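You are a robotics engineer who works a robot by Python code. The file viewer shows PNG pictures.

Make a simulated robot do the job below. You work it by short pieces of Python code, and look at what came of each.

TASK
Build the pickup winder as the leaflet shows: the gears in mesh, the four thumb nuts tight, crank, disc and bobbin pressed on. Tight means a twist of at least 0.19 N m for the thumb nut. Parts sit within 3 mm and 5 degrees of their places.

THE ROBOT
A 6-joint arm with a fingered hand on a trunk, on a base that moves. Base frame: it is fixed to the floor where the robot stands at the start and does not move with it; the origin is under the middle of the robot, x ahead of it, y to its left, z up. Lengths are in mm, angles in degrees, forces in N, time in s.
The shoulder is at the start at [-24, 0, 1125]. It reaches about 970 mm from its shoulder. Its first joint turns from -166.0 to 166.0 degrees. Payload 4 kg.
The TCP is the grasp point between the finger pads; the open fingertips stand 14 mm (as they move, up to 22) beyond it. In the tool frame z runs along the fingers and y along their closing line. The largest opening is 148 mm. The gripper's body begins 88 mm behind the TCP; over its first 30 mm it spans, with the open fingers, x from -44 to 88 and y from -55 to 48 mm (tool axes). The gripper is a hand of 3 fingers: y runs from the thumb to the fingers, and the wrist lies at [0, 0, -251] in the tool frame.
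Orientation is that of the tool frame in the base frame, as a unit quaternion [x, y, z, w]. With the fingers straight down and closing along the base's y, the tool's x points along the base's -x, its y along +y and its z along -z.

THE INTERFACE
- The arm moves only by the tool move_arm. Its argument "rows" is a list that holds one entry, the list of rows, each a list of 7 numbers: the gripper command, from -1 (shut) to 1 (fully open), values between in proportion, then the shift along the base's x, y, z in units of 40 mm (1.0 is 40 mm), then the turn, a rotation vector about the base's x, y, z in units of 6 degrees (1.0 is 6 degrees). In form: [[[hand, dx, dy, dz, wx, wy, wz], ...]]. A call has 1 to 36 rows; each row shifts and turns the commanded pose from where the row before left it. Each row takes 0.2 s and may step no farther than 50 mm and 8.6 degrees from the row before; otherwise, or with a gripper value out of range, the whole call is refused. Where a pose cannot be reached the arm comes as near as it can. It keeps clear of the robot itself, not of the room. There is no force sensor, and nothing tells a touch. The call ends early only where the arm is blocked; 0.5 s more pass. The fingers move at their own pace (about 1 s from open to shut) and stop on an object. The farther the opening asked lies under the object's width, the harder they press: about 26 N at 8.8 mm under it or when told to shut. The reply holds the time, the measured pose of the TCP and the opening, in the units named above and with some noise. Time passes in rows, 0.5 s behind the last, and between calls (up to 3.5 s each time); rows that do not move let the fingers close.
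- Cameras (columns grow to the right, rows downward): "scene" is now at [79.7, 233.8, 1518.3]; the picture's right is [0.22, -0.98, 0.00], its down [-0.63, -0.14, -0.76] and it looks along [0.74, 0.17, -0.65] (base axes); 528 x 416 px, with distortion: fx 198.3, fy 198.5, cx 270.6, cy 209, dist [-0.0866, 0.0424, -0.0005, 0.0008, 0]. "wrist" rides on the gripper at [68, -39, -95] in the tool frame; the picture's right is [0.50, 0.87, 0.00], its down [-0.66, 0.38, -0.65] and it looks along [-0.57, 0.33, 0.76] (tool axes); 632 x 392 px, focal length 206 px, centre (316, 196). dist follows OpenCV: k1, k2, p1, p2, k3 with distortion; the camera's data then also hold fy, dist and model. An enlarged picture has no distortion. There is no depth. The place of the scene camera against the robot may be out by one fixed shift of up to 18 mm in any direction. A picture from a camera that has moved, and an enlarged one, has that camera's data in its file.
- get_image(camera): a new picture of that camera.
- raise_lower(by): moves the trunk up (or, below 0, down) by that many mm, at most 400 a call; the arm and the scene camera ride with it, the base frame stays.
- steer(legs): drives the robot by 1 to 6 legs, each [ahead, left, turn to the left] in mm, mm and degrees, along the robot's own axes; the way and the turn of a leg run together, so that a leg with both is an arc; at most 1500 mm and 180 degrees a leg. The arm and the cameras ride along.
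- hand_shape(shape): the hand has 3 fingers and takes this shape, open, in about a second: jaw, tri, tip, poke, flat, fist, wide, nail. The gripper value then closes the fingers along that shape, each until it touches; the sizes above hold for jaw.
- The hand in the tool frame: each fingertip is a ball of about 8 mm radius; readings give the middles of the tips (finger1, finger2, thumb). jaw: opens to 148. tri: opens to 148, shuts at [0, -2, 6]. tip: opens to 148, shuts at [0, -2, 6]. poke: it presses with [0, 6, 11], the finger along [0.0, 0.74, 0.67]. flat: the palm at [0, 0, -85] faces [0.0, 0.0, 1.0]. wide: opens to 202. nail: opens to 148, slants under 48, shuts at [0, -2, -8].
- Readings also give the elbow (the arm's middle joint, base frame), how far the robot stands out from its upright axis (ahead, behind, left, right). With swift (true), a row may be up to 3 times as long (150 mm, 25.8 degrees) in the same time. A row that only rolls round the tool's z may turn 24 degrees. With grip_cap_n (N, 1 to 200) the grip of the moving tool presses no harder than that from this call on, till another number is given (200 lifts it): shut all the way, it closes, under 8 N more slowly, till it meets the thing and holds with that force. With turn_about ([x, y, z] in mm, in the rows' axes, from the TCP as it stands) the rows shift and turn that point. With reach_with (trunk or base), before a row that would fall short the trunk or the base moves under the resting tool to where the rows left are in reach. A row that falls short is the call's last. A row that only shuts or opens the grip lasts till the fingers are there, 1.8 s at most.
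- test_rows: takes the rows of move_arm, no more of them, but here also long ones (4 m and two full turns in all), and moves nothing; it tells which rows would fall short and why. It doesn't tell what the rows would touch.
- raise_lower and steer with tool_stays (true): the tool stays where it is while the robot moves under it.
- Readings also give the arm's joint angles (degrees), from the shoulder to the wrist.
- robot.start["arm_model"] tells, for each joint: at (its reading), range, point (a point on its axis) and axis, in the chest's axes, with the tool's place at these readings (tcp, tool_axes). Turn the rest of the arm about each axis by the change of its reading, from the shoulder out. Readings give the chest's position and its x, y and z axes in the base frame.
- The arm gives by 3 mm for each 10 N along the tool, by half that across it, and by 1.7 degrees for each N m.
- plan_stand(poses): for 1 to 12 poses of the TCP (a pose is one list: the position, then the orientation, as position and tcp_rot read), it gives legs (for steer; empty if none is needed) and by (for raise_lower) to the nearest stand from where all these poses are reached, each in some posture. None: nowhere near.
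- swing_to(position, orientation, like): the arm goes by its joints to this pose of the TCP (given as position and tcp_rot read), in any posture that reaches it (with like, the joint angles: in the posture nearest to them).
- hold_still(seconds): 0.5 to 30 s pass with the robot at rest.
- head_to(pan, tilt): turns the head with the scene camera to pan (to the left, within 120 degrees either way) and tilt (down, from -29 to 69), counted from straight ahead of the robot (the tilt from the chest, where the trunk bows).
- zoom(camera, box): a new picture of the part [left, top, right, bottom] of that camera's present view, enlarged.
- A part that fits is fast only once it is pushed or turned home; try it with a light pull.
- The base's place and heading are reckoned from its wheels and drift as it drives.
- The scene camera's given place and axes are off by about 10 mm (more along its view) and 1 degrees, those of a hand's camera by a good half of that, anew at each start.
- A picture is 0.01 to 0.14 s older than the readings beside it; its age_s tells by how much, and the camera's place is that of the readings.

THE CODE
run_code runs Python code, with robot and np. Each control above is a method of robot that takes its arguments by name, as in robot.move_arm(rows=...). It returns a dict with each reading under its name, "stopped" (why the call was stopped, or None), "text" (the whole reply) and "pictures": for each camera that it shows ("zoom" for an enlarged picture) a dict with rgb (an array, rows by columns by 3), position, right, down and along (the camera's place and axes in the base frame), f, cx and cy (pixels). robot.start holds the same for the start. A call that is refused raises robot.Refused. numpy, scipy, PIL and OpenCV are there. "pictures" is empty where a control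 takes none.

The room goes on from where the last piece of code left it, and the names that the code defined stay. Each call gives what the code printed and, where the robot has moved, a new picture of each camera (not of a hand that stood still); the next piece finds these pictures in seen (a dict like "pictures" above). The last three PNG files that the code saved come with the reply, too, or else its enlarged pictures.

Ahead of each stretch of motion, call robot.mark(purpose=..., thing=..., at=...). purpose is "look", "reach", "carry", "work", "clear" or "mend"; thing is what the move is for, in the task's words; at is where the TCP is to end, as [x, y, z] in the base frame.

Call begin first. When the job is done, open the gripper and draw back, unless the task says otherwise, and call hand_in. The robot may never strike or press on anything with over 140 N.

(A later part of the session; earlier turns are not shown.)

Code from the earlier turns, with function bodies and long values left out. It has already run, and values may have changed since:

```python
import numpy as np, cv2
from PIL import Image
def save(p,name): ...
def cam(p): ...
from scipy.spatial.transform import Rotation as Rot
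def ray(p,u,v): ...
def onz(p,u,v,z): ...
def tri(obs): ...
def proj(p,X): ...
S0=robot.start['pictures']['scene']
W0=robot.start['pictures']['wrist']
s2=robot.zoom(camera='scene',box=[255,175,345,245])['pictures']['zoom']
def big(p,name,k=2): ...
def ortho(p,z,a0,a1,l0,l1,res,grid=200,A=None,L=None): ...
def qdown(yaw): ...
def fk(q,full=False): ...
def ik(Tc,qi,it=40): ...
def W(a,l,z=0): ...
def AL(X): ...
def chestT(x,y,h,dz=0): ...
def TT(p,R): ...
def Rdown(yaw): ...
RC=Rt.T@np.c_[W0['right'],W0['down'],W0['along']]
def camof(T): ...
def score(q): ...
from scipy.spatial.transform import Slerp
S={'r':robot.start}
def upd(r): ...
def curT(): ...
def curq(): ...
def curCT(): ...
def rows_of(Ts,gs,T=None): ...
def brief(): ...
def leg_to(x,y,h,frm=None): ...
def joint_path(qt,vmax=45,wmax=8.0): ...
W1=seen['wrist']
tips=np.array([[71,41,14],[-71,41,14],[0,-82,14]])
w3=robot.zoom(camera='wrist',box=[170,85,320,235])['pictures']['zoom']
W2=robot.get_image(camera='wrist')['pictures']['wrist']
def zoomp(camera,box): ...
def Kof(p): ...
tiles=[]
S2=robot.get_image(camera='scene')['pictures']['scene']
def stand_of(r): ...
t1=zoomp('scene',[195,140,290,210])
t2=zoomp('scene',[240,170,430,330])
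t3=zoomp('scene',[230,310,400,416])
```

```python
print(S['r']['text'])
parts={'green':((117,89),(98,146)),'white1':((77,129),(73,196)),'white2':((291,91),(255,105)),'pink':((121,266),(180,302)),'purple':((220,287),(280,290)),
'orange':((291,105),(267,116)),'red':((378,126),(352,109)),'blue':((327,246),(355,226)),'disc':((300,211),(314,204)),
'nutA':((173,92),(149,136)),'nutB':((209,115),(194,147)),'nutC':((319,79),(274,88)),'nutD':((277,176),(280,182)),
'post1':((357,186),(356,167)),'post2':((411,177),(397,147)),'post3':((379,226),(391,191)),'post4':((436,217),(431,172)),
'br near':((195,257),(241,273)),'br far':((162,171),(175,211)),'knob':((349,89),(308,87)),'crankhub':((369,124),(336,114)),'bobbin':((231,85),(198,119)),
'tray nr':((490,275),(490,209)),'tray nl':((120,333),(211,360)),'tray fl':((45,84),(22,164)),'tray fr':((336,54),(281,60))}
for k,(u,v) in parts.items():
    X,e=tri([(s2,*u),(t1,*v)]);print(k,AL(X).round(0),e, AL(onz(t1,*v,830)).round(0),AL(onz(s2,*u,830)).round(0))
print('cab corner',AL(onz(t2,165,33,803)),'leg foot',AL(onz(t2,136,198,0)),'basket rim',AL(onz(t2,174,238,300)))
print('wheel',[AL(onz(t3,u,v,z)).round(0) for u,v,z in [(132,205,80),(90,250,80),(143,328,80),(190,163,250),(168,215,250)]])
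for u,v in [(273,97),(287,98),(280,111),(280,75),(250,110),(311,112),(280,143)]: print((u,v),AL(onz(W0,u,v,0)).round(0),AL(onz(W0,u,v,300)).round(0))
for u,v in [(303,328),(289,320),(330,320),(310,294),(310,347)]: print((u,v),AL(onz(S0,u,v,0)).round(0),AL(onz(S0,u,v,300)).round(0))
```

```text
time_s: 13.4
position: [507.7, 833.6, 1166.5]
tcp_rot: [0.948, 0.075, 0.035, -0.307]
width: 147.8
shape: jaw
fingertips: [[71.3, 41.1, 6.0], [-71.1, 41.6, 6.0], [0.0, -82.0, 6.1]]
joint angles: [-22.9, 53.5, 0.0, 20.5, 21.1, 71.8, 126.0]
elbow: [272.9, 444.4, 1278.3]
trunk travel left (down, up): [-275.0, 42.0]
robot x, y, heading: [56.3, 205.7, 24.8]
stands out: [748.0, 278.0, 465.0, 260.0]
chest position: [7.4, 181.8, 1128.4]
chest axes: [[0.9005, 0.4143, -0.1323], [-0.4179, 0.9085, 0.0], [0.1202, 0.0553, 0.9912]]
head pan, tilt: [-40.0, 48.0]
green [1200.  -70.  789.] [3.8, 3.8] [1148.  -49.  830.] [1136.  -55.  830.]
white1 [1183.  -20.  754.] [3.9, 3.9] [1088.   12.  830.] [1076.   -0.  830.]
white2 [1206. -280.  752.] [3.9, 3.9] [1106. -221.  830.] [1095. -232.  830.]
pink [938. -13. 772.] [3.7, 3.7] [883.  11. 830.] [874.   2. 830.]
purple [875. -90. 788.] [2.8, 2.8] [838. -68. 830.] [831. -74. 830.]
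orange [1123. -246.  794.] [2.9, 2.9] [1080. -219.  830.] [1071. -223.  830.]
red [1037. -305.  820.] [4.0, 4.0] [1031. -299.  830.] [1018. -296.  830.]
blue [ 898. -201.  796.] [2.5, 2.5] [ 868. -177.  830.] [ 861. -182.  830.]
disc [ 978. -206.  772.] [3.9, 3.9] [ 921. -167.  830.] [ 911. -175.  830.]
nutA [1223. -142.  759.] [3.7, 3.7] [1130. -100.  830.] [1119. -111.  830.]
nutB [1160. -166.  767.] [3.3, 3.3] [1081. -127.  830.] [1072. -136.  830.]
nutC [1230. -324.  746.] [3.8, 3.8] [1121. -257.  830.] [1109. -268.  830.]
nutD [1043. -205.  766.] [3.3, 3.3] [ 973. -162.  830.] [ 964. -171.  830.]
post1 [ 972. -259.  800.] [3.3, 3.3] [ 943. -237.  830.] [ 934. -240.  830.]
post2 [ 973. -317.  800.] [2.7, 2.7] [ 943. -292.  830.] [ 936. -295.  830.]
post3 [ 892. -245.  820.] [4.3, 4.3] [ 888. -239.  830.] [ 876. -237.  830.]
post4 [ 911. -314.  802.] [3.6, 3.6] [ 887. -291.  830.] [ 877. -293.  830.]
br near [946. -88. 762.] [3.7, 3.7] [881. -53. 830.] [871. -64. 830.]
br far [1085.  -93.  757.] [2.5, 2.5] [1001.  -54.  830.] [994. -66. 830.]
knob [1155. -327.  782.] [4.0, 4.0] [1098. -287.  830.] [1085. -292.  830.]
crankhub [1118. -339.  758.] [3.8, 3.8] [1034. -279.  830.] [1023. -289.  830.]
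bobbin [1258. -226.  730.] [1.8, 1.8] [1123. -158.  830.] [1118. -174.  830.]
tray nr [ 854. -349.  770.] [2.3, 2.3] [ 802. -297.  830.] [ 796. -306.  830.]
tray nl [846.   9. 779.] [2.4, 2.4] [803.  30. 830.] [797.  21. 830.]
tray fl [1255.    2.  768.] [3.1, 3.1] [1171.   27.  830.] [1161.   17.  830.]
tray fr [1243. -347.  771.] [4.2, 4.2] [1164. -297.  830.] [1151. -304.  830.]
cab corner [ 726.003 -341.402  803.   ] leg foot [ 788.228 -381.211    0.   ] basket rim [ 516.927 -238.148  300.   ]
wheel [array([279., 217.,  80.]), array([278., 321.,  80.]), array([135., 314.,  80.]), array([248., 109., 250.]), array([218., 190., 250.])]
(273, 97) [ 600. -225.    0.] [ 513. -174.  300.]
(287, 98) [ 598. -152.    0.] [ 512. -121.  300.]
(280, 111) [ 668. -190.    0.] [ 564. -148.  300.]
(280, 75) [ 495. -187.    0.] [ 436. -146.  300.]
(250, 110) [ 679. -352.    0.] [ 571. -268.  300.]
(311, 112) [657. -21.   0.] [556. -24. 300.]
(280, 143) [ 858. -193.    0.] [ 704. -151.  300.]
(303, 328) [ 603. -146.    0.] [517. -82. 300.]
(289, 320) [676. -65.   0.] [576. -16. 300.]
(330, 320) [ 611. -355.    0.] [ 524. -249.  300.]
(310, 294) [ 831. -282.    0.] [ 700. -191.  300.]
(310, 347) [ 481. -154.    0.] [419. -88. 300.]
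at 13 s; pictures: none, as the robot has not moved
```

```python
def mosaic(k=3,box=(0,0,632,392),camera='wrist'):
    base=robot.get_image(camera=camera)['pictures'][camera];H0,W0_=base['rgb'].shape[:2]
    x0,y0,x1,y1=box;f=base['f']*k
    cx=(base['cx']+0.5-x0)*k-0.5;cy=(base['cy']+0.5-y0)*k-0.5
    if camera=='wrist': cx=(base['cx']-x0)*k;cy=(base['cy']-y0)*k
    w,h=int((x1-x0)*k),int((y1-y0)*k);acc=np.zeros((h,w,3),np.float32);wt=np.zeros((h,w),np.float32)
    tw,th=W0_/k,H0/k
    nx=max(1,int(np.ceil((x1-x0-tw)/(tw*0.9)-1e-6))+1);ny=max(1,int(np.ceil((y1-y0-th)/(th*0.9)-1e-6))+1)
    xs=np.linspace(x0,x1-tw,nx) if nx>1 else [(x0+x1-tw)/2];ys=np.linspace(y0,y1-th,ny) if ny>1 else [(y0+y1-th)/2]
    ps=[]
    for x in xs:
        for y in ys:
            x=min(max(x,0),W0_-tw);y=min(max(y,0),H0-th)
            z=zoomp(camera,[x,y,x+tw,y+th]);ps.append(z['position'])
            M=np.array([[z['f']/f,0,z['cx']-cx*z['f']/f],[0,z['f']/f,z['cy']-cy*z['f']/f]])
            hh,ww=z['rgb'].shape[:2];m=np.minimum.outer(np.minimum(np.arange(hh),np.arange(hh)[::-1])+.01,np.minimum(np.arange(ww),np.arange(ww)[::-1])+.01).clip(0,25).astype(np.float32)
            im=cv2.warpAffine(z['rgb'].astype(np.float32),M,(w,h),flags=cv2.INTER_CUBIC|cv2.WARP_INVERSE_MAP,borderMode=cv2.BORDER_REPLICATE)
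            m=cv2.warpAffine(m,M,(w,h),flags=cv2.INTER_LINEAR|cv2.WARP_INVERSE_MAP)
            acc+=im*m[...,None];wt+=m
    p={kk:z[kk] for kk in('position','right','down','along')};p['position']=np.mean(ps,0)
    p.update(rgb=np.clip(acc/np.maximum(wt,1e-6)[...,None],0,255).astype(np.uint8),f=f,cx=cx,cy=cy,T=curT(),spread=np.ptp(ps,axis=0),tips=np.array(S['r']['fingertips']))
    return p
V={}
V['leaf']=mosaic(3);print(V['leaf']['spread'],cam(tiles[0]))
T=curT();print(T[:3,:3].T@(V['leaf']['position']-T[:3,3]),T[:3,:3].T@np.c_[W2['right'],W2['down'],W2['along']])
def ikq(T,qi=None):
    q,e=ik(np.linalg.inv(curCT())@T,curq() if qi is None else qi);return q,e
Tg=TT(W(610,215,975),Rdown(24.6-150));qg,e=ikq(Tg);print(qg,e)
Ts=joint_path(qg);n=len(Ts)
for i,T in enumerate(Ts): T[2,3]+=55*np.sin(np.pi*((i+1)/n)**1.0)**2
for T in Ts: print([AL(T[:3,3]+T[:3,:3]@t).round(0).tolist() for t in tips])
print(robot.test_rows(rows=[rows_of(Ts,[1]*len(Ts))])['text'])
```

```text
[0. 0. 0.] {'position': array([ 567.4,  818.9, 1271. ]), 'right': array([ 0.635, -0.631, -0.446]), 'down': array([-0.597, -0.767,  0.236]), 'along': array([-0.491,  0.117, -0.863]), 'f': 1239.8, 'cx': 908.9, 'cy': 578.2, 'age_s': 0.041}
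[ 68.868 -38.832 -91.906] [[ 0.5   -0.654 -0.567]
 [ 0.866  0.38   0.324]
 [ 0.003 -0.654  0.757]]
[ -6.146  22.331 102.398  -1.102  47.706  66.935] 0.015019187444153613
[[873.0, 495.0, 1140.0], [739.0, 537.0, 1123.0], [828.0, 615.0, 1201.0]]
[[877.0, 480.0, 1139.0], [741.0, 518.0, 1120.0], [828.0, 601.0, 1195.0]]
[[879.0, 455.0, 1137.0], [743.0, 487.0, 1113.0], [826.0, 577.0, 1184.0]]
[[878.0, 426.0, 1134.0], [741.0, 450.0, 1107.0], [819.0, 549.0, 1172.0]]
[[873.0, 397.0, 1129.0], [735.0, 412.0, 1100.0], [807.0, 520.0, 1158.0]]
[[863.0, 369.0, 1121.0], [724.0, 374.0, 1091.0], [790.0, 489.0, 1141.0]]
[[849.0, 342.0, 1107.0], [710.0, 335.0, 1079.0], [768.0, 458.0, 1120.0]]
[[830.0, 315.0, 1088.0], [692.0, 298.0, 1062.0], [742.0, 427.0, 1095.0]]
[[808.0, 290.0, 1064.0], [670.0, 261.0, 1042.0], [711.0, 395.0, 1067.0]]
[[781.0, 267.0, 1037.0], [646.0, 226.0, 1020.0], [676.0, 364.0, 1037.0]]
[[749.0, 246.0, 1009.0], [618.0, 193.0, 998.0], [638.0, 333.0, 1007.0]]
[[718.0, 228.0, 984.0], [591.0, 165.0, 979.0], [600.0, 307.0, 983.0]]
[[698.0, 219.0, 969.0], [574.0, 149.0, 967.0], [576.0, 291.0, 968.0]]
[[691.0, 216.0, 963.0], [568.0, 144.0, 963.0], [568.0, 286.0, 963.0]]
every row is in reach
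fingertips at the last pose, as now bent (base frame): [[539.0, 485.0, 970.0], [457.0, 369.0, 970.0], [397.0, 498.0, 970.0]]
at 13 s; pictures: scene, wrist, 144_zoom.png, 145_zoom.png, 146_zoom.png
```

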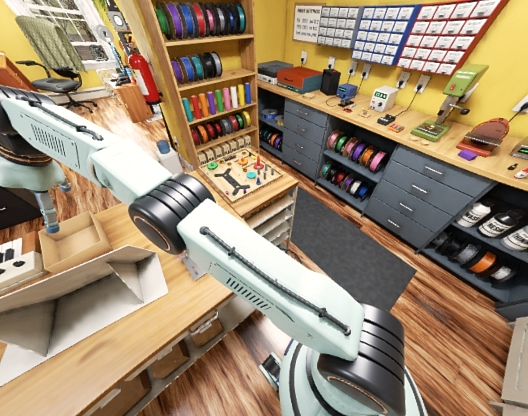

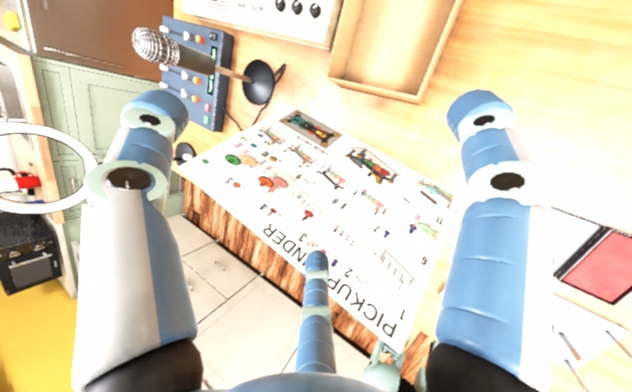

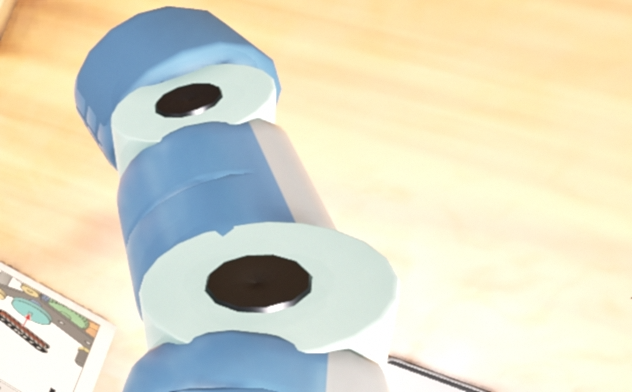

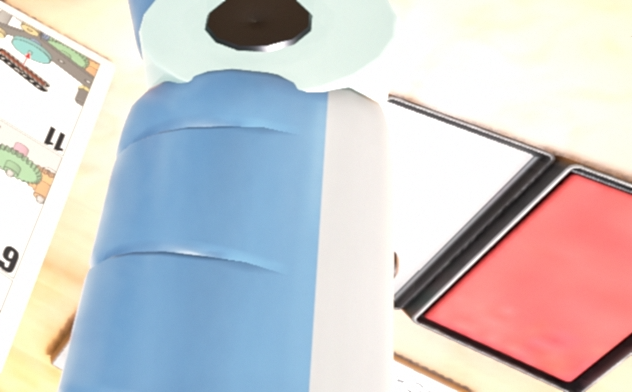

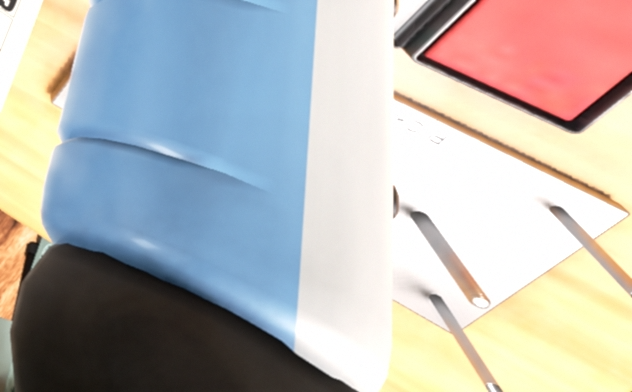

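```python
X,e=tri([(W1,342,332),(W2,402,354)]);print(AL(X),e)
X2,e=tri([(W1,298,231),(W2,461,196)]);print(AL(X2),e)
dmin=min(np.linalg.norm(T[:3,3]+T[:3,:3]@t-(X+s*(X2-X))) for T in Ts for t in tips for s in np.linspace(0,1,20));print(dmin)
if dmin>35:
    robot.mark(purpose='reach',thing='purple spacer (passing over the base plate)',at=[float(v) for v in Ts[-1][:3,3]])
    r=upd(robot.move_arm(rows=[rows_of(Ts,[1]*len(Ts))]));brief();print(Ts[-1][:3,3])
    V['p1']=mosaic(3);save(V['p1'],'a.png')
    T=curT();print(T[:3,:3].T@(V['p1']['position']-T[:3,3]))
```

```text
[ 636.341  420.756 1067.038] [3.4, 3.4]
[782.823 406.813 807.788] [9.3, 9.3]
58.37339408699781
t 16.8 pos [464.3, 451.4, 975.3] AL [610.1 217.2 975.3] zaxis [ 0.  0. -1.] yaw -124.8 w 147.8 q [ -6.4  22.4 102.5  -1.2  47.6  66.8] base [56.3, 205.7, 24.8]
[464.214 449.463 976.999]
[ 68.542 -39.633 -94.3  ]
at 17 s; pictures: scene, wrist, a.png
```

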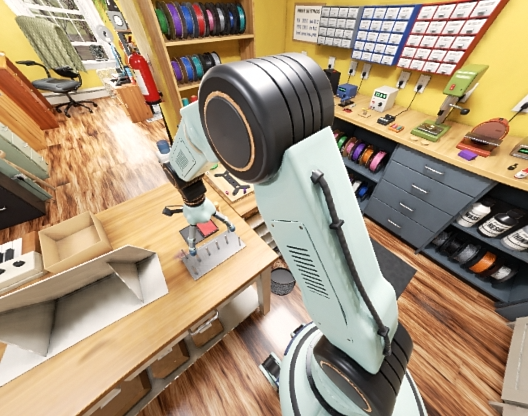

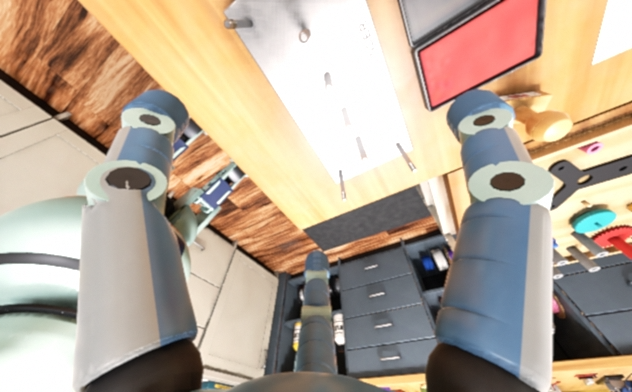

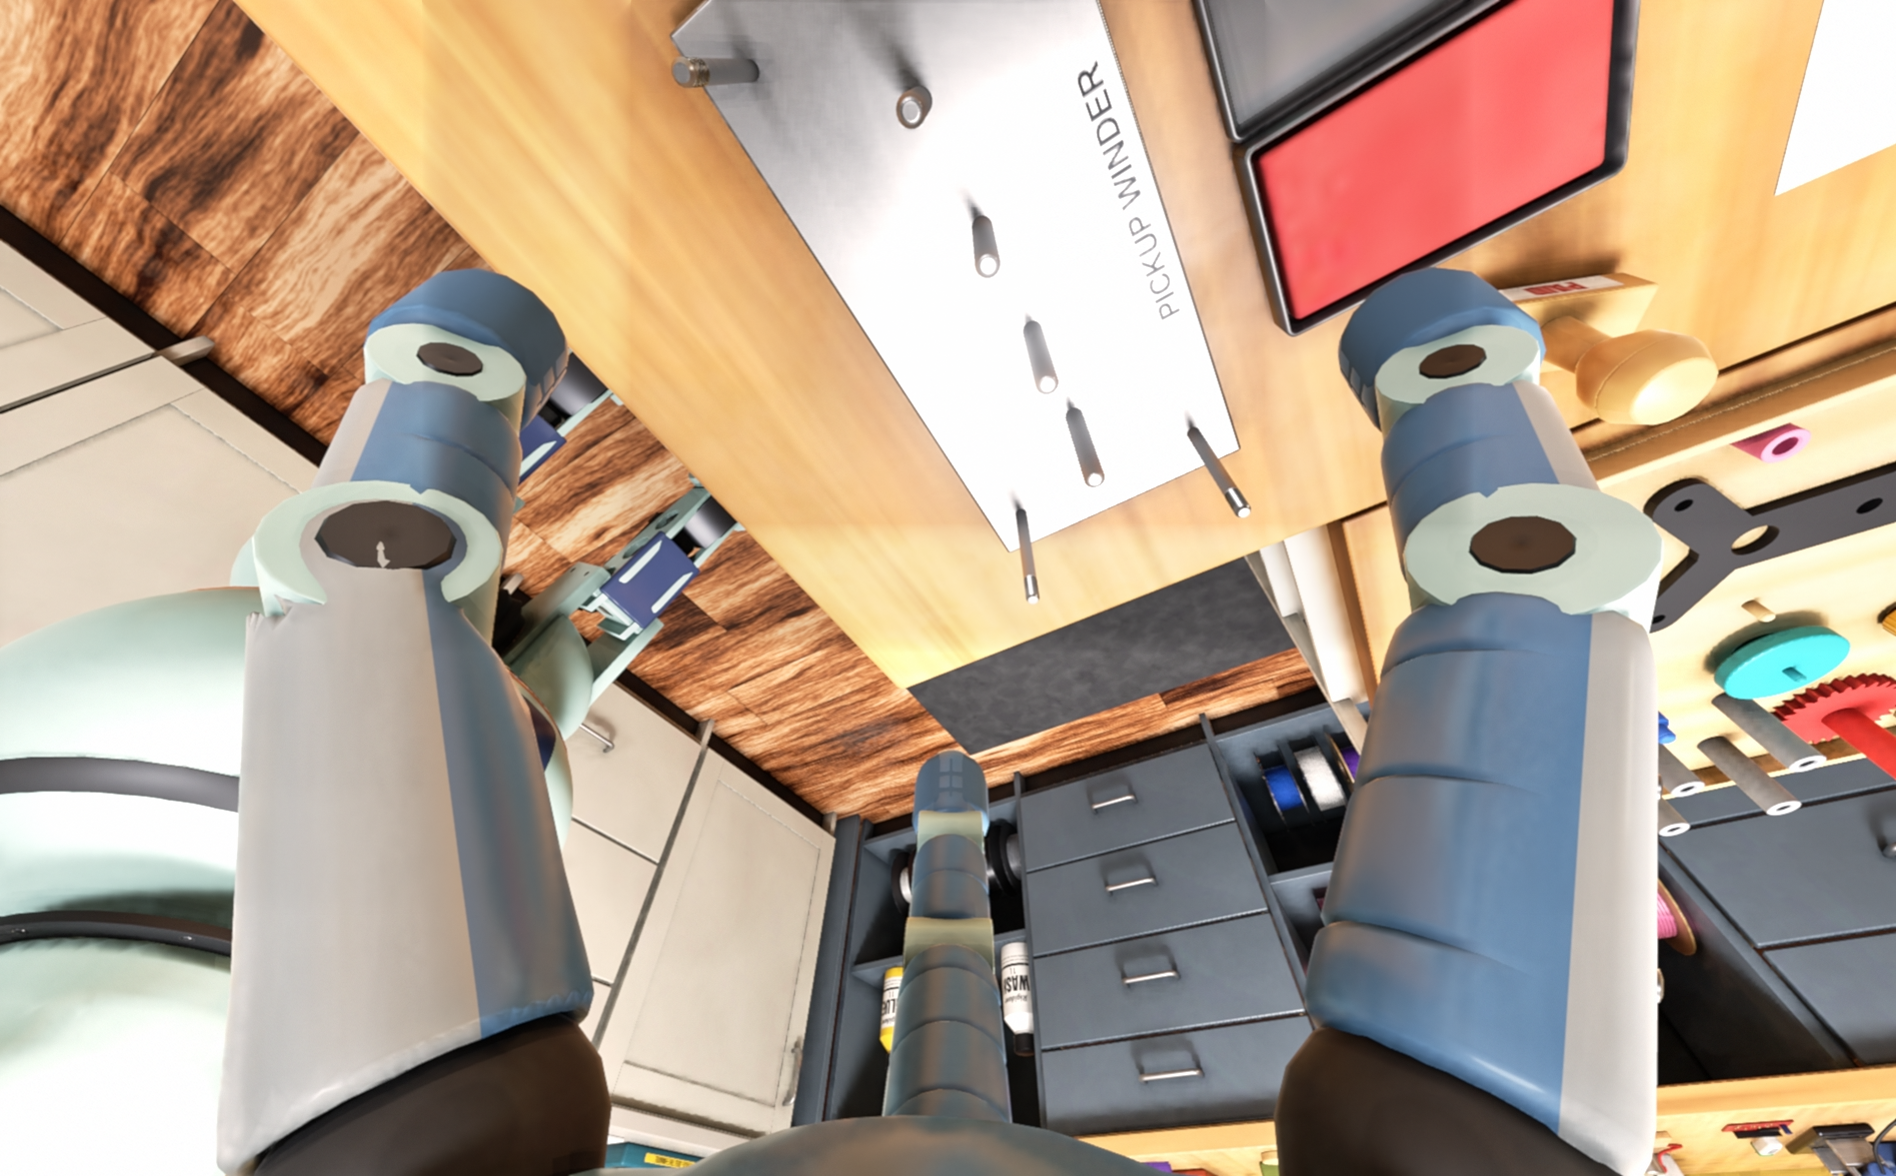

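```python
V['p1h']=mosaic(6,(215,0,425,210));save(V['p1h'],'a.png')
```

```text
at 17 s; pictures: a.png
```

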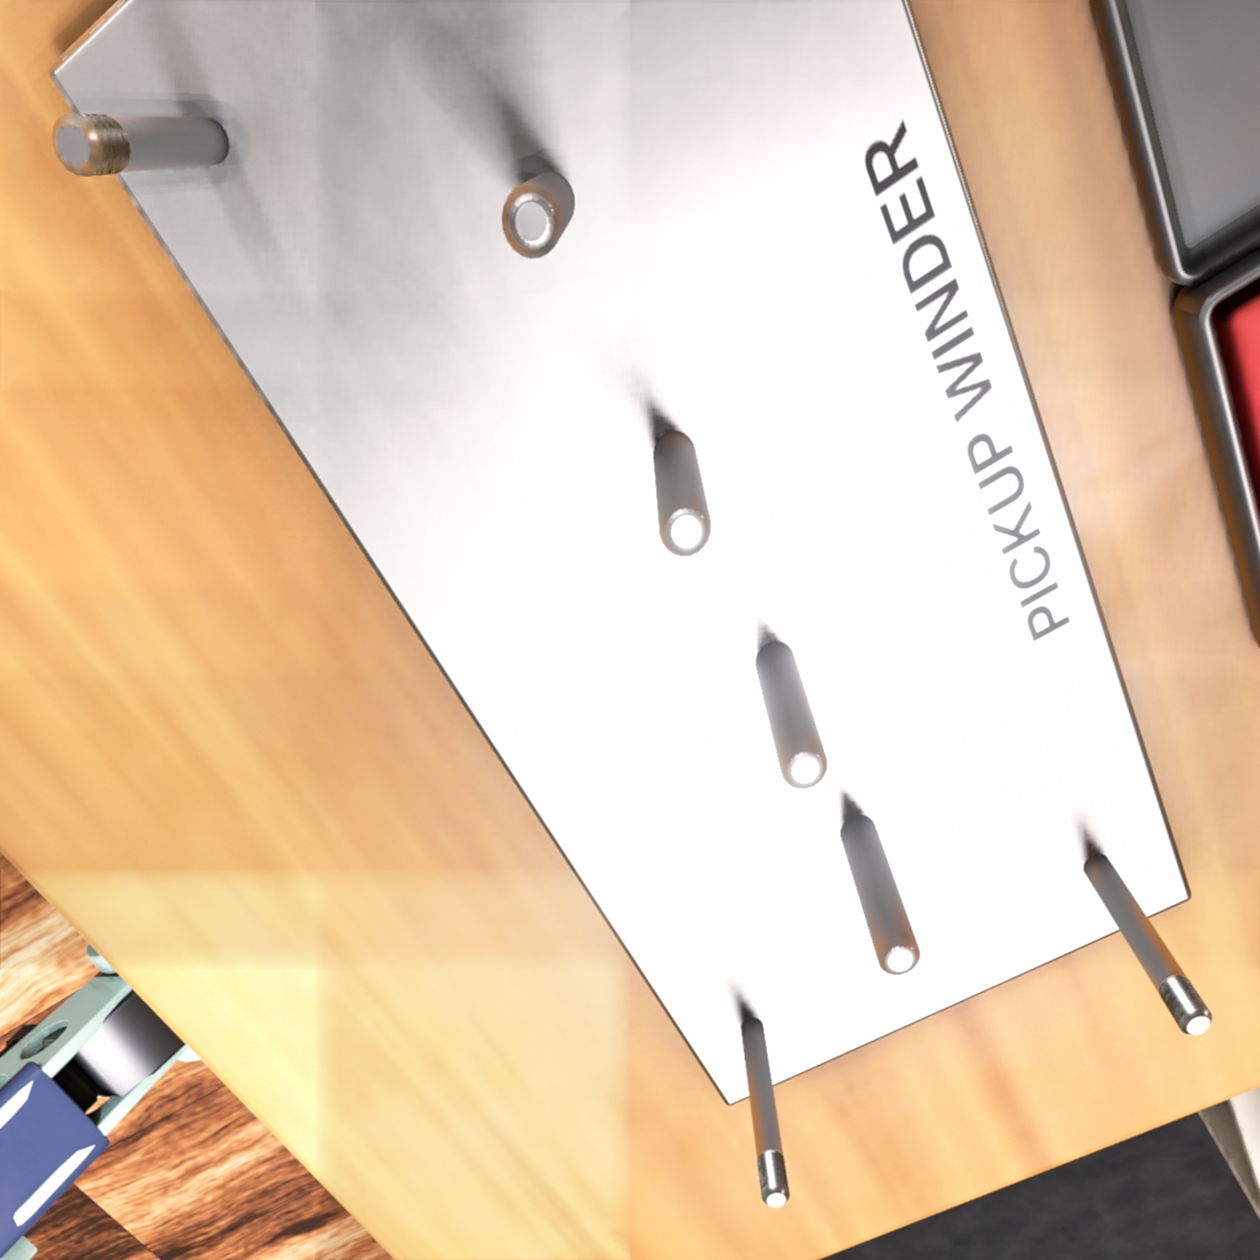

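```python
def camT():
    p=robot.get_image(camera='wrist')['pictures']['wrist'];R=np.c_[p['right'],p['down'],p['along']]@RC.T
    R=Rot.from_matrix(R).as_matrix();return TT(p['position']-R@np.array([68,-39,-95.]),R)
RC=Rot.from_matrix(np.array([[0.5,-0.6545,-0.567],[0.866,0.378,0.327],[0,-0.655,0.756]])).as_matrix()
def gv(w): return float(np.clip(w/74-1,-1,1))
S['g']=1.0
def sync():
    T=camT();S['cmd']=T;return T
def path(wps,v=45,w=8.0,rad=40,acc=14,T=None,vend=None):
    T=S['cmd'] if T is None else T
    P=[T[:3,3]]+[x[:3,3] for x in wps];Rs=[T[:3,:3]]+[x[:3,:3] for x in wps]
    pts=[P[0]];us=[0.]
    for i in range(1,len(P)):
        if i<len(P)-1:
            d0=np.linalg.norm(P[i]-P[i-1]);d1=np.linalg.norm(P[i+1]-P[i]);r=min(rad,d0*.5,d1*.5)
            f0=r/max(d0,1e-6);f1=r/max(d1,1e-6)
            a=P[i]+(P[i-1]-P[i])*f0;b=P[i]+(P[i+1]-P[i])*f1
            p0,u0=pts[-1],us[-1]
            for t in np.linspace(0,1,60)[1:]:pts.append(p0+(a-p0)*t);us.append(u0+(i-f0-u0)*t)
            for t in np.linspace(0,1,30)[1:]:pts.append((1-t)**2*a+2*t*(1-t)*P[i]+t*t*b);us.append((1-t)**2*(i-f0)+2*t*(1-t)*i+t*t*(i+f1))
        else:
            p0,u0=pts[-1],us[-1]
            for t in np.linspace(0,1,60)[1:]:pts.append(p0+(P[i]-p0)*t);us.append(u0+(i-u0)*t)
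    pts=np.array(pts);us=np.clip(np.array(us),0,len(P)-1);sl=Slerp(np.arange(len(P)),Rot.from_matrix(np.array(Rs)));RR=sl(us)
    ds=np.maximum(np.linalg.norm(np.diff(pts,axis=0),axis=1),np.degrees((RR[1:]*RR[:-1].inv()).magnitude())*v/w)+1e-9
    s=np.r_[0,np.cumsum(ds)];L=s[-1];sm=(s[1:]+s[:-1])/2
    vel=np.minimum(v,np.minimum(np.sqrt(2*acc*sm+9),np.sqrt(2*acc*(1 if vend is None else vend)*(L-sm)+4)))
    t=np.r_[0,np.cumsum(ds/vel)];n=int(np.ceil(t[-1]));tt=np.linspace(0,t[-1],n+1)[1:]
    uu=np.interp(tt,t,us);pp=np.c_[[np.interp(tt,t,pts[:,k]) for k in range(3)]].T
    return [TT(p,R) for p,R in zip(pp,sl(uu).as_matrix())]
def run(Ts,g=None,test=True,**kw):
    gs=[S['g'] if g is None else g]*len(Ts) if (g is None or np.isscalar(g)) else list(g)
    rows=rows_of(Ts,gs,S['cmd'])
    if test and len(rows)<=36:
        t=robot.test_rows(rows=[rows])['text']
        if not t.startswith('every row'): raise RuntimeError(t)
    for i in range(0,len(rows),36):
        r=upd(robot.move_arm(rows=[rows[i:i+36]],**kw))
        if r.get('stopped'): S['g']=gs[min(i+35,len(gs)-1)];print(r['text']);sync();return r
    S['cmd']=Ts[-1].copy();S['g']=gs[-1];return r
def go(wps,g=None,**kw):
    mk={k:kw.pop(k) for k in list(kw) if k in('grip_cap_n',)}
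    return run(path(wps,**kw),g,**mk)
def yawof(T): return float(Rot.from_matrix(T[:3,:3]@Rdown(0).T).as_euler('zyx',degrees=True)[0])
def mark(p,thing,at=None): robot.mark(purpose=p,thing=thing,**({} if at is None else {'at':[float(v) for v in at]}))
def err():
    T=camT();d=T[:3,3]-S['cmd'][:3,3];print('cam-cmd',d.round(2),np.degrees(Rot.from_matrix(T[:3,:3]@S['cmd'][:3,:3].T).as_rotvec()).round(2),'read-cmd',(np.array(S['r']['position'])-S['cmd'][:3,3]).round(1),'w',S['r']['width'],'q',curq(),'t',S['r']['time_s'])
print(sync())
Tg=TT(W(767,151,945),Rdown(24.6-150))
mark('reach','purple spacer',Tg[:3,3])
go([Tg],gv(30));err();print(S['r']['fingertips'])
V['p2']=mosaic(3);save(V['p2'],'a.png')
```

```text
[[  0.573   0.819   0.001 464.005]
 [  0.819  -0.573   0.002 452.435]
 [  0.003  -0.     -1.    974.418]
 [  0.      0.      0.      1.   ]]
cam-cmd [-0.13 -1.    0.04] [0.13 0.08 0.02] read-cmd [-0.4 -1.7  0.3] w 44.6 q [ 1.3 46.9 61.2  0.2 64.4 58.7] t 18.6
[[22.6, 12.9, 5.7], [-23.9, 13.3, 6.0], [-0.2, -36.9, 5.9]]
at 19 s; pictures: scene, wrist, a.png
```

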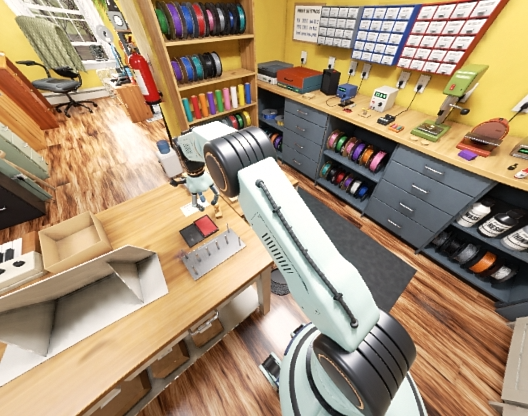

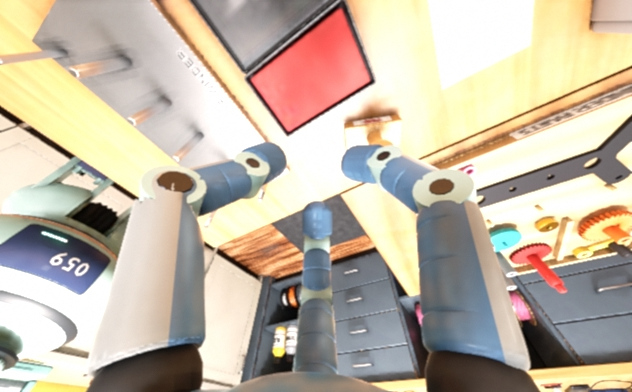

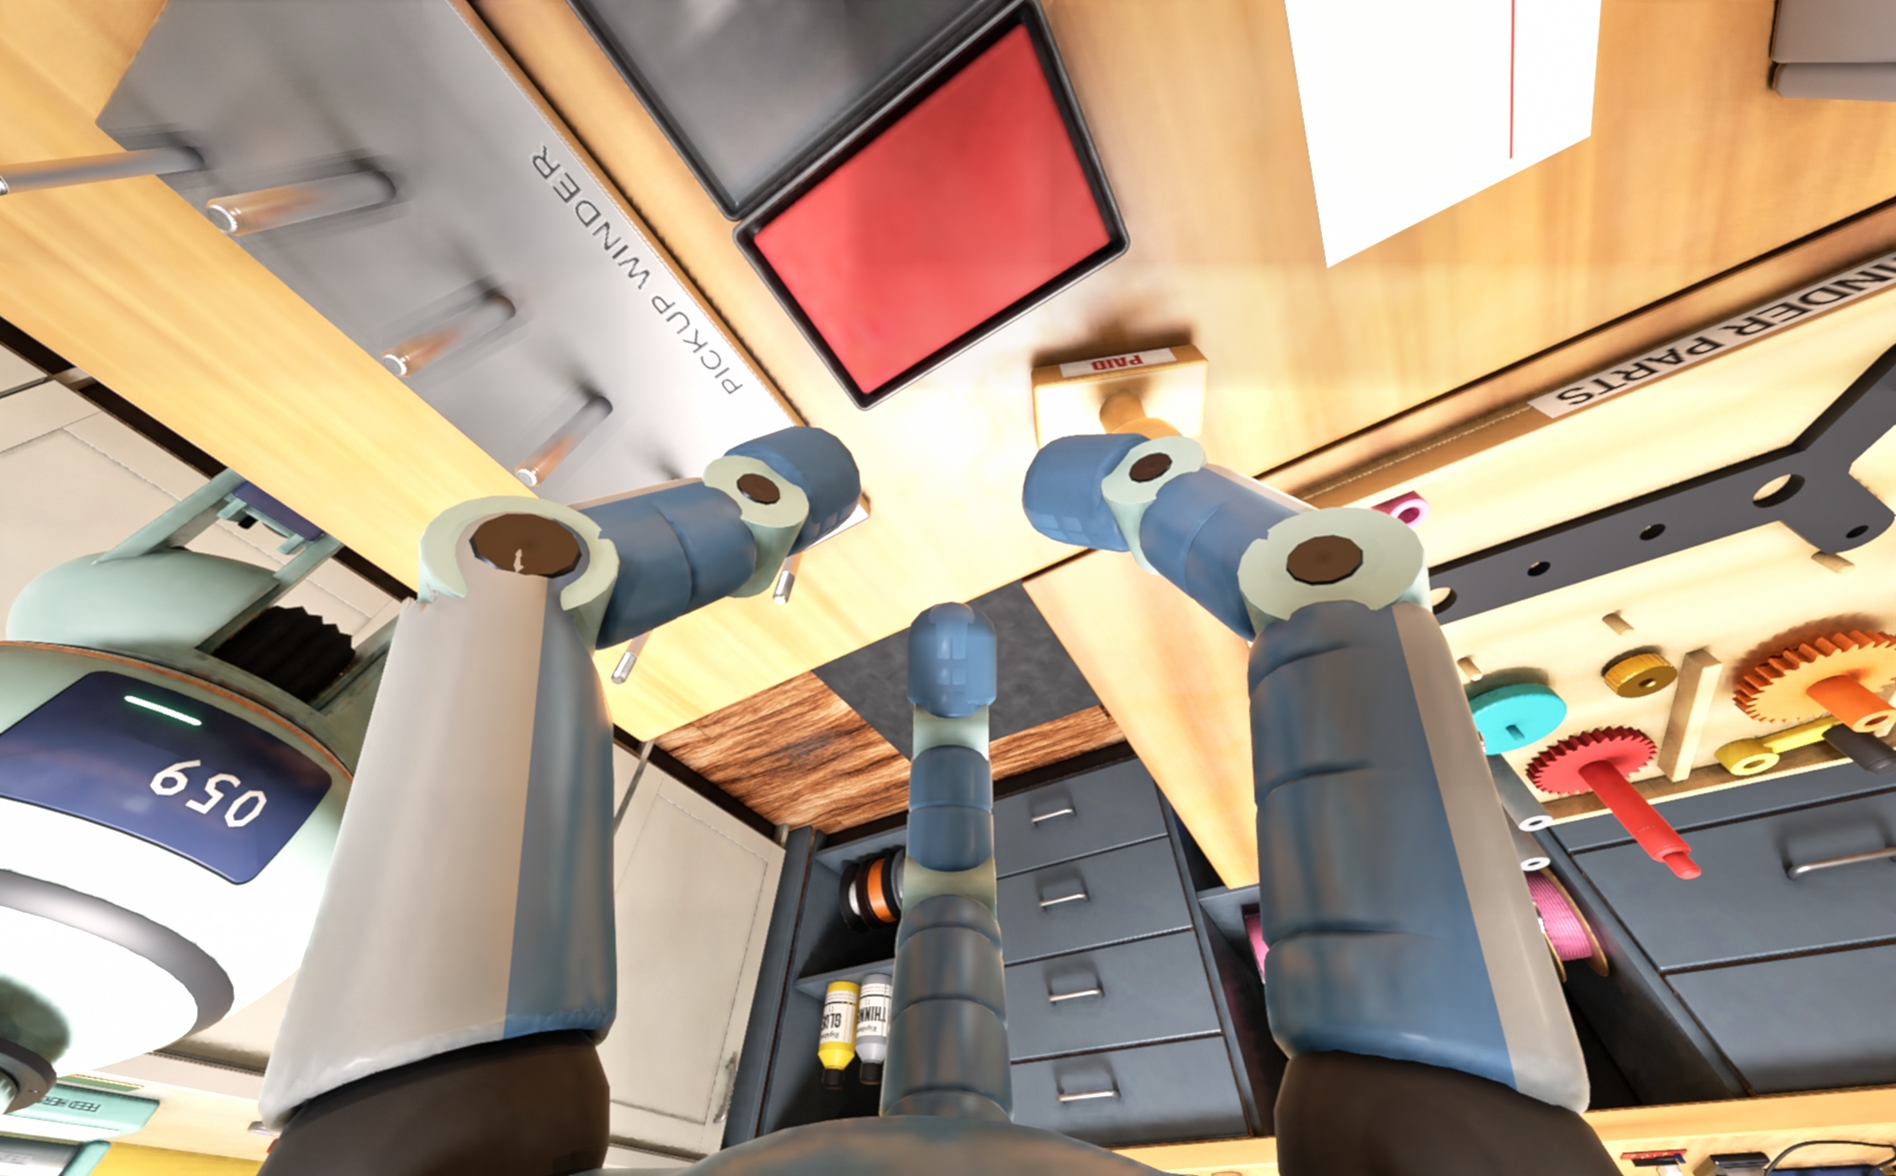

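```python
r=robot.get_image(camera='wrist');print({k:v for k,v in r.items() if k!='pictures'})
V['p2h']=mosaic(6,(0,0,316,240));save(V['p2h'],'a.png')
Image.fromarray(V['leaf']['rgb'][560:1176,1300:1896]).resize((1192,1232),Image.LANCZOS).save('b.png')
```

```text
{'stopped': None, 'text': 'taken', 'taken': ''}
at 19 s; pictures: a.png, b.png
```

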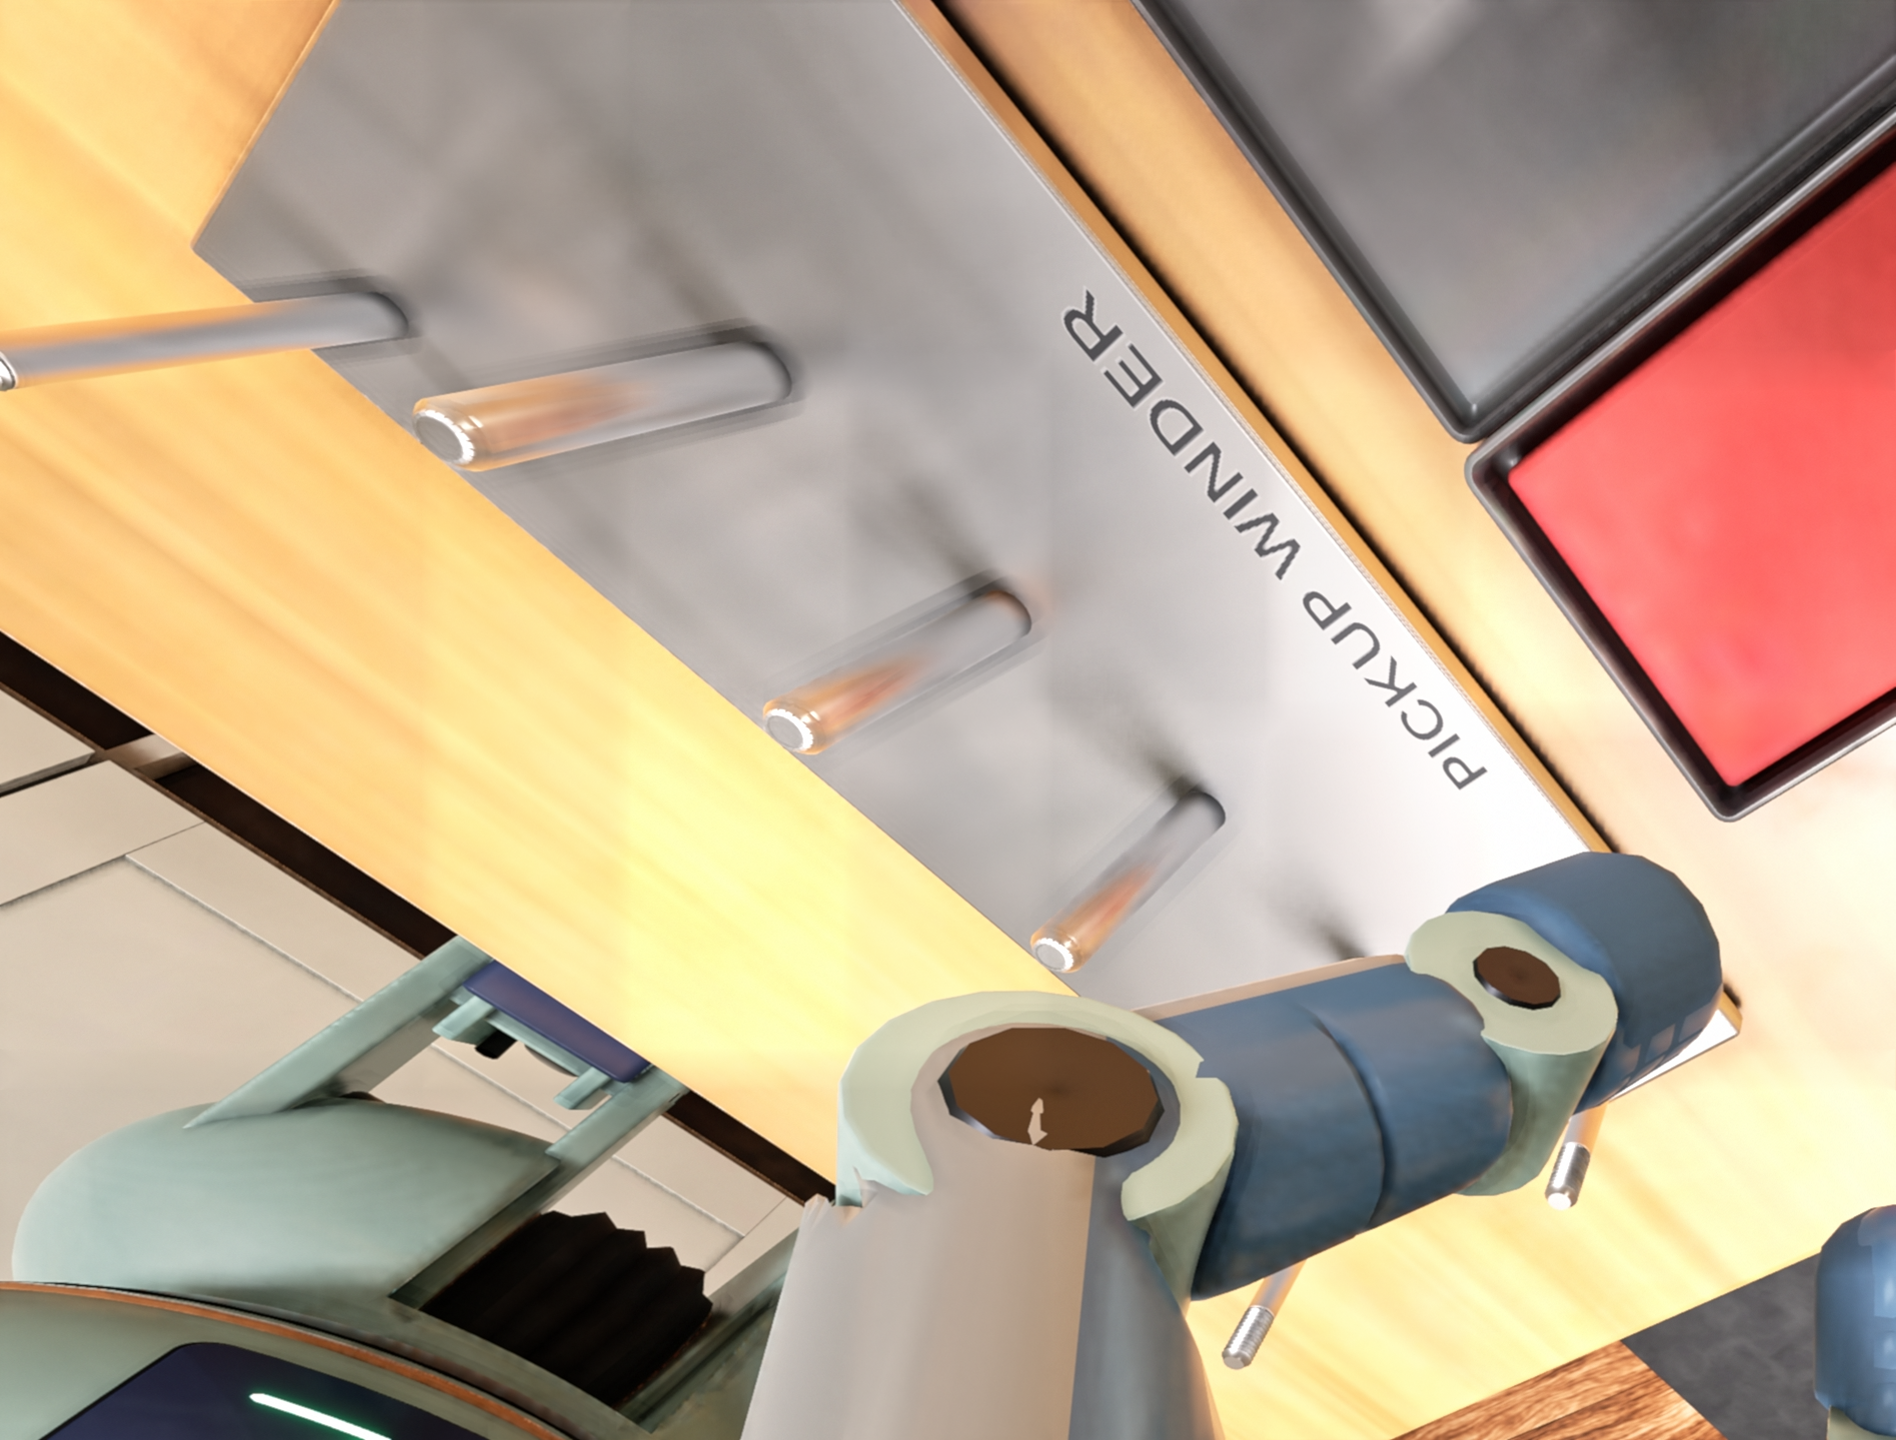

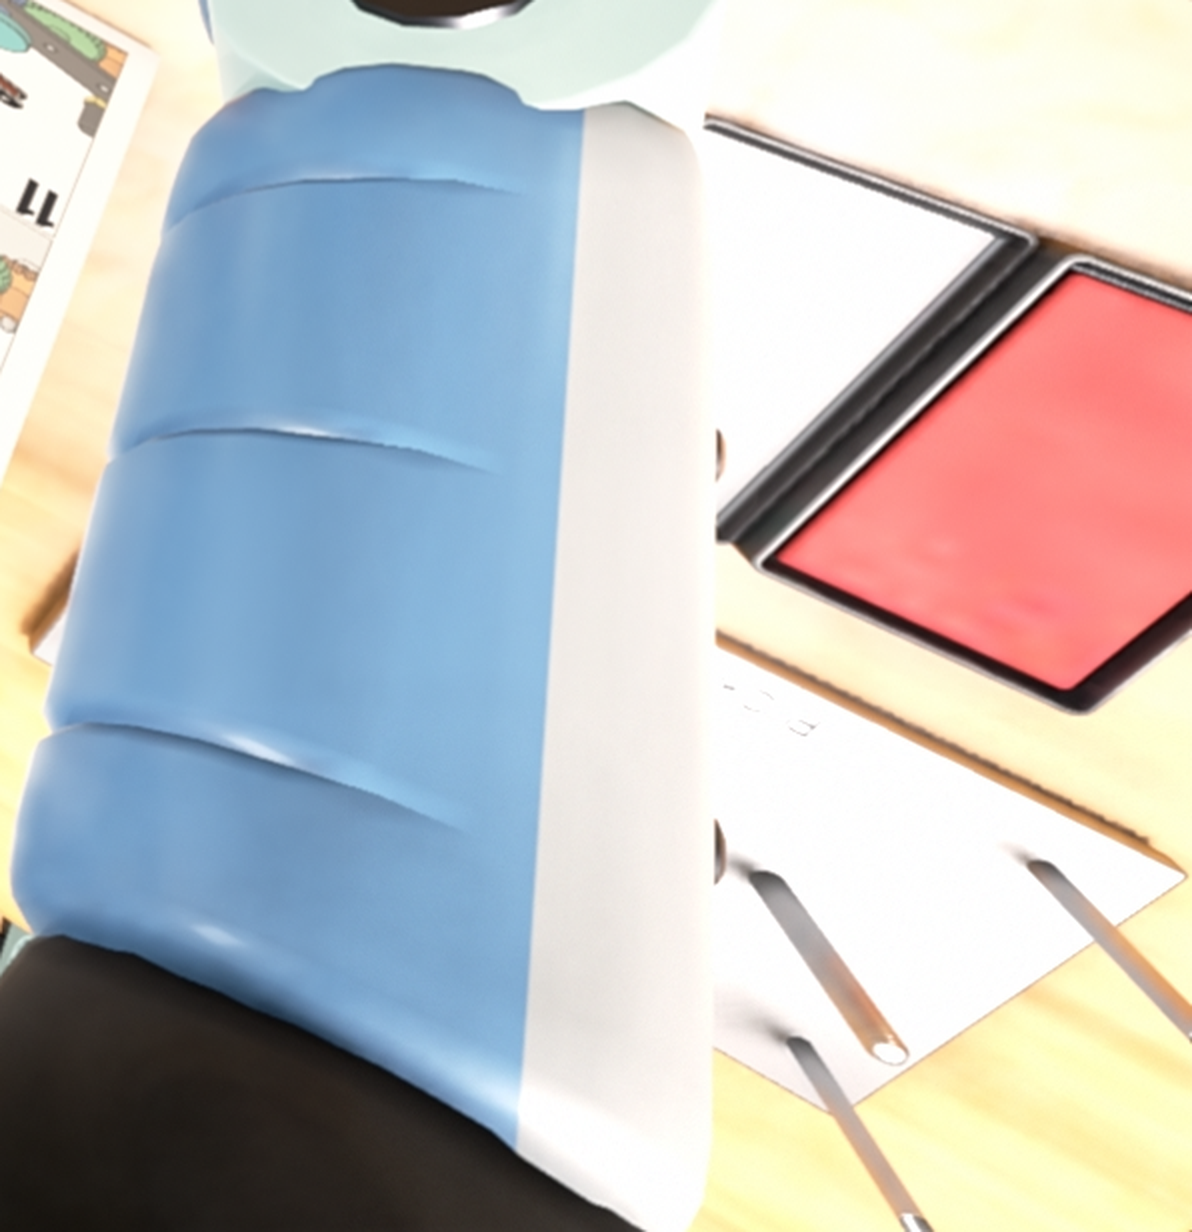

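```python
from scipy.optimize import least_squares
def lf(u,v): return (1300+(u+.5)/2-.5,560+(v+.5)/2-.5)
OB={'p1h':{'s4':(531,220),'s3':(686,531),'s2':(804,769),'s1':(900,959),'tNR':(775,1199),'tFR':(1197,1024),'tNL':(73,146),'cNL':(53,73),'cNR':(729,1104),'cFR':(1190,898),'R':(904,122),'Pf':(1068,620),'Pt':(1035,638)},
'p1':{'pNL':(1251,163),'pNR':(1296,319),'pFR':(1608,163)},
'p2h':{'s4':(439,439),'s3':(785,732),'s2':(1052,956),'tNR':(1236,1358),'tFR':(1560,1201),'cNL':(193,246),'cFR':(1737,1031),'pNL':(1509,475),'pNR':(1731,786),'R':(1087,290),'Pf':(1485,770),'Pt':(1465,790)},
'p2':{'pFR':(1111,241),'pFL':(1023,22)},
'leaf':{'cFL':lf(33,652),'cFR':lf(1186,876),'cNR':lf(835,1112),'s1':lf(889,1052),'pFL':lf(1073,267),'pNL':lf(775,561),'pNR':lf(1066,689)},
'w3':{'s1':(175,185),'s2':(245,214),'s3':(312,240),'s4':(374,266),'tNL':(446,251),'tFL':(396,334),'cNL':(488,192),'cNR':(136,22),'cFL':(422,298),'pNR':(186,241),'pNL':(265,273),'pFL':(240,344),'pFR':(167,319)}}
V['w3']=w3
def Tcam(p): return TT(np.array(p['position'],float),Rot.from_matrix(np.c_[p['right'],p['down'],p['along']]).as_matrix())
def D6(x): return TT(np.array(x[:3]),Rot.from_rotvec(np.radians(x[3:6])).as_matrix())
def withT(p,T):
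    q=dict(p);q.update(position=T[:3,3],right=T[:3,0],down=T[:3,1],along=T[:3,2]);return q
def plate_pts(g):
    La,Ll,pit,hs,sa,sl,ht=g
    d={f's{i+1}':[0,(i-1.5)*pit,hs] for i in range(4)}
    for n,(i,j) in dict(NR=(-1,-1),NL=(-1,1),FR=(1,-1),FL=(1,1)).items(): d['c'+n]=[i*La,j*Ll,0];d['t'+n]=[i*sa,j*sl,ht]
    return {k:np.array(v,float) for k,v in d.items()}
def Tpl(x): return TT(np.array(x[:3]),Rot.from_euler('z',x[3],degrees=True).as_matrix())
grp={'p1h':0,'p1':0,'p2h':1,'p2':1,'leaf':2,'w3':3};fr=['R','Pf','Pt','pNL','pNR','pFR','pFL']
def resid(x,show=False):
    he=D6(x[:6]);TP=Tpl(x[6:10]);pp={k:(TP@np.r_[v,1])[:3] for k,v in plate_pts(x[10:17]).items()}
    for i,k in enumerate(fr): pp[k]=np.r_[x[18+2*i:20+2*i],x[8] if i<3 else x[17]]
    out=[]
    for vn,o in OB.items():
        j=32+6*grp[vn];c=withT(V[vn],Tcam(V[vn])@D6(x[j:j+6])@he)
        for k,uv in o.items():
            e=proj(c,pp[k])[0]-uv;out+=list(e/(1.2 if k[0]!='p' else 3))
            if show:print(vn,k,e.round(1),end='; ')
    out+=list(x[32:].reshape(-1,6).__truediv__([.6,.6,.6,.1,.1,.1]).ravel())+list(x[:6]/[6,6,6,.8,.8,.8])
    return np.array(out)
x0=np.r_[np.zeros(6),W(628,218,810),24.6,55,115,42,55,42,98,65,812,np.concatenate([onz(V['p2h'],*OB['p2h'][k],810)[:2] for k in fr[:5]]+[onz(V['p2'],*OB['p2'][k],810)[:2] for k in fr[5:]]),np.zeros(24)]
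rs=least_squares(resid,x0,loss='soft_l1');x=rs.x;sd=np.sqrt(np.diag(np.linalg.inv(rs.jac.T@rs.jac)))
print('he',x[:6],sd[:6]);print('plate',AL(x[6:9]),x[9],sd[6:10]);print(x[10:18],sd[10:18]);print(x[32:].reshape(-1,6));resid(x,True)
print('\ncam in tool',np.array([68,-39,-95])+RC@x[:3])
```

```text
he [ 1.414  2.674  0.871  0.303 -0.831 -0.33 ] [0.904 3.227 3.105 0.114 0.105 0.149]
plate [633.974 217.511 812.878] 25.491331484846878 [0.649 0.615 5.185 0.166]
[ 58.728 116.651  42.296  55.974  42.897  97.784  64.903 814.379] [0.326 0.593 0.215 0.437 0.238 0.483 0.522 5.365]
[[ 0.1    0.356 -0.268  0.036  0.026 -0.096]
 [-0.055 -0.44   0.299 -0.061 -0.009 -0.046]
 [-0.025  0.044  0.018  0.022 -0.013  0.153]
 [-0.006  0.03  -0.032  0.001 -0.012  0.023]]
p1h s4 [-0.7  1.5]; p1h s3 [-1.  -0.5]; p1h s2 [0.8 0.8]; p1h s1 [0.4 1.5]; p1h tNR [ 1. -1.]; p1h tFR [0.7 0. ]; p1h tNL [ 0.  -0.4]; p1h cNL [-0.1 -1. ]; p1h cNR [ 0.9 -1. ]; p1h cFR [-0.5 -0.7]; p1h R [-0.8  0.1]; p1h Pf [-0.9  0.2]; p1h Pt [1.4 2.6]; p1 pNL [ 8.1 -4.5]; p1 pNR [ 0.7 -0.1]; p1 pFR [-2.8 -0. ]; p2h s4 [ 0.4 -0.2]; p2h s3 [ 1.1 -0.4]; p2h s2 [-0.3 -0. ]; p2h tNR [-0.4  2.2]; p2h tFR [-0.3 -1.3]; p2h cNL [-0.7  2.2]; p2h cFR [-0.6  1.9]; p2h pNL [-2.2  2.2]; p2h pNR [-0.  -0.1]; p2h R [ 0.8 -0.5]; p2h Pf [ 0.9 -0.6]; p2h Pt [-1.3 -0.9]; p2 pFR [ 2.8 -0.6]; p2 pFL [ 0.2 -0.9]; leaf cFL [  95.1 -123.4]; leaf cFR [-0.1 -0.1]; leaf cNR [-0.6  1.1]; leaf s1 [-0.5  0.6]; leaf pFL [0.6 2.4]; leaf pNL [ 0.8 -2.2]; leaf pNR [-1.  -0.9]; w3 s1 [-0.9  0.2]; w3 s2 [0.7 0.6]; w3 s3 [0.2 1.8]; w3 s4 [-0.1  1.1]; w3 tNL [-0.1 -0.6]; w3 tFL [-0.1 -0.4]; w3 cNL [-0.6 -0.2]; w3 cNR [ 0.8 -1.1]; w3 cFL [0.4 0.3]; w3 pNR [-2.6 -2.9]; w3 pNL [-1.5 -4.8]; w3 pFL [ 0.3 -1.2]; w3 pFR [0.6 0.4]; 
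cam in tool [ 66.462 -36.48  -96.092]
at 19 s; pictures: none, as the robot has not moved
```

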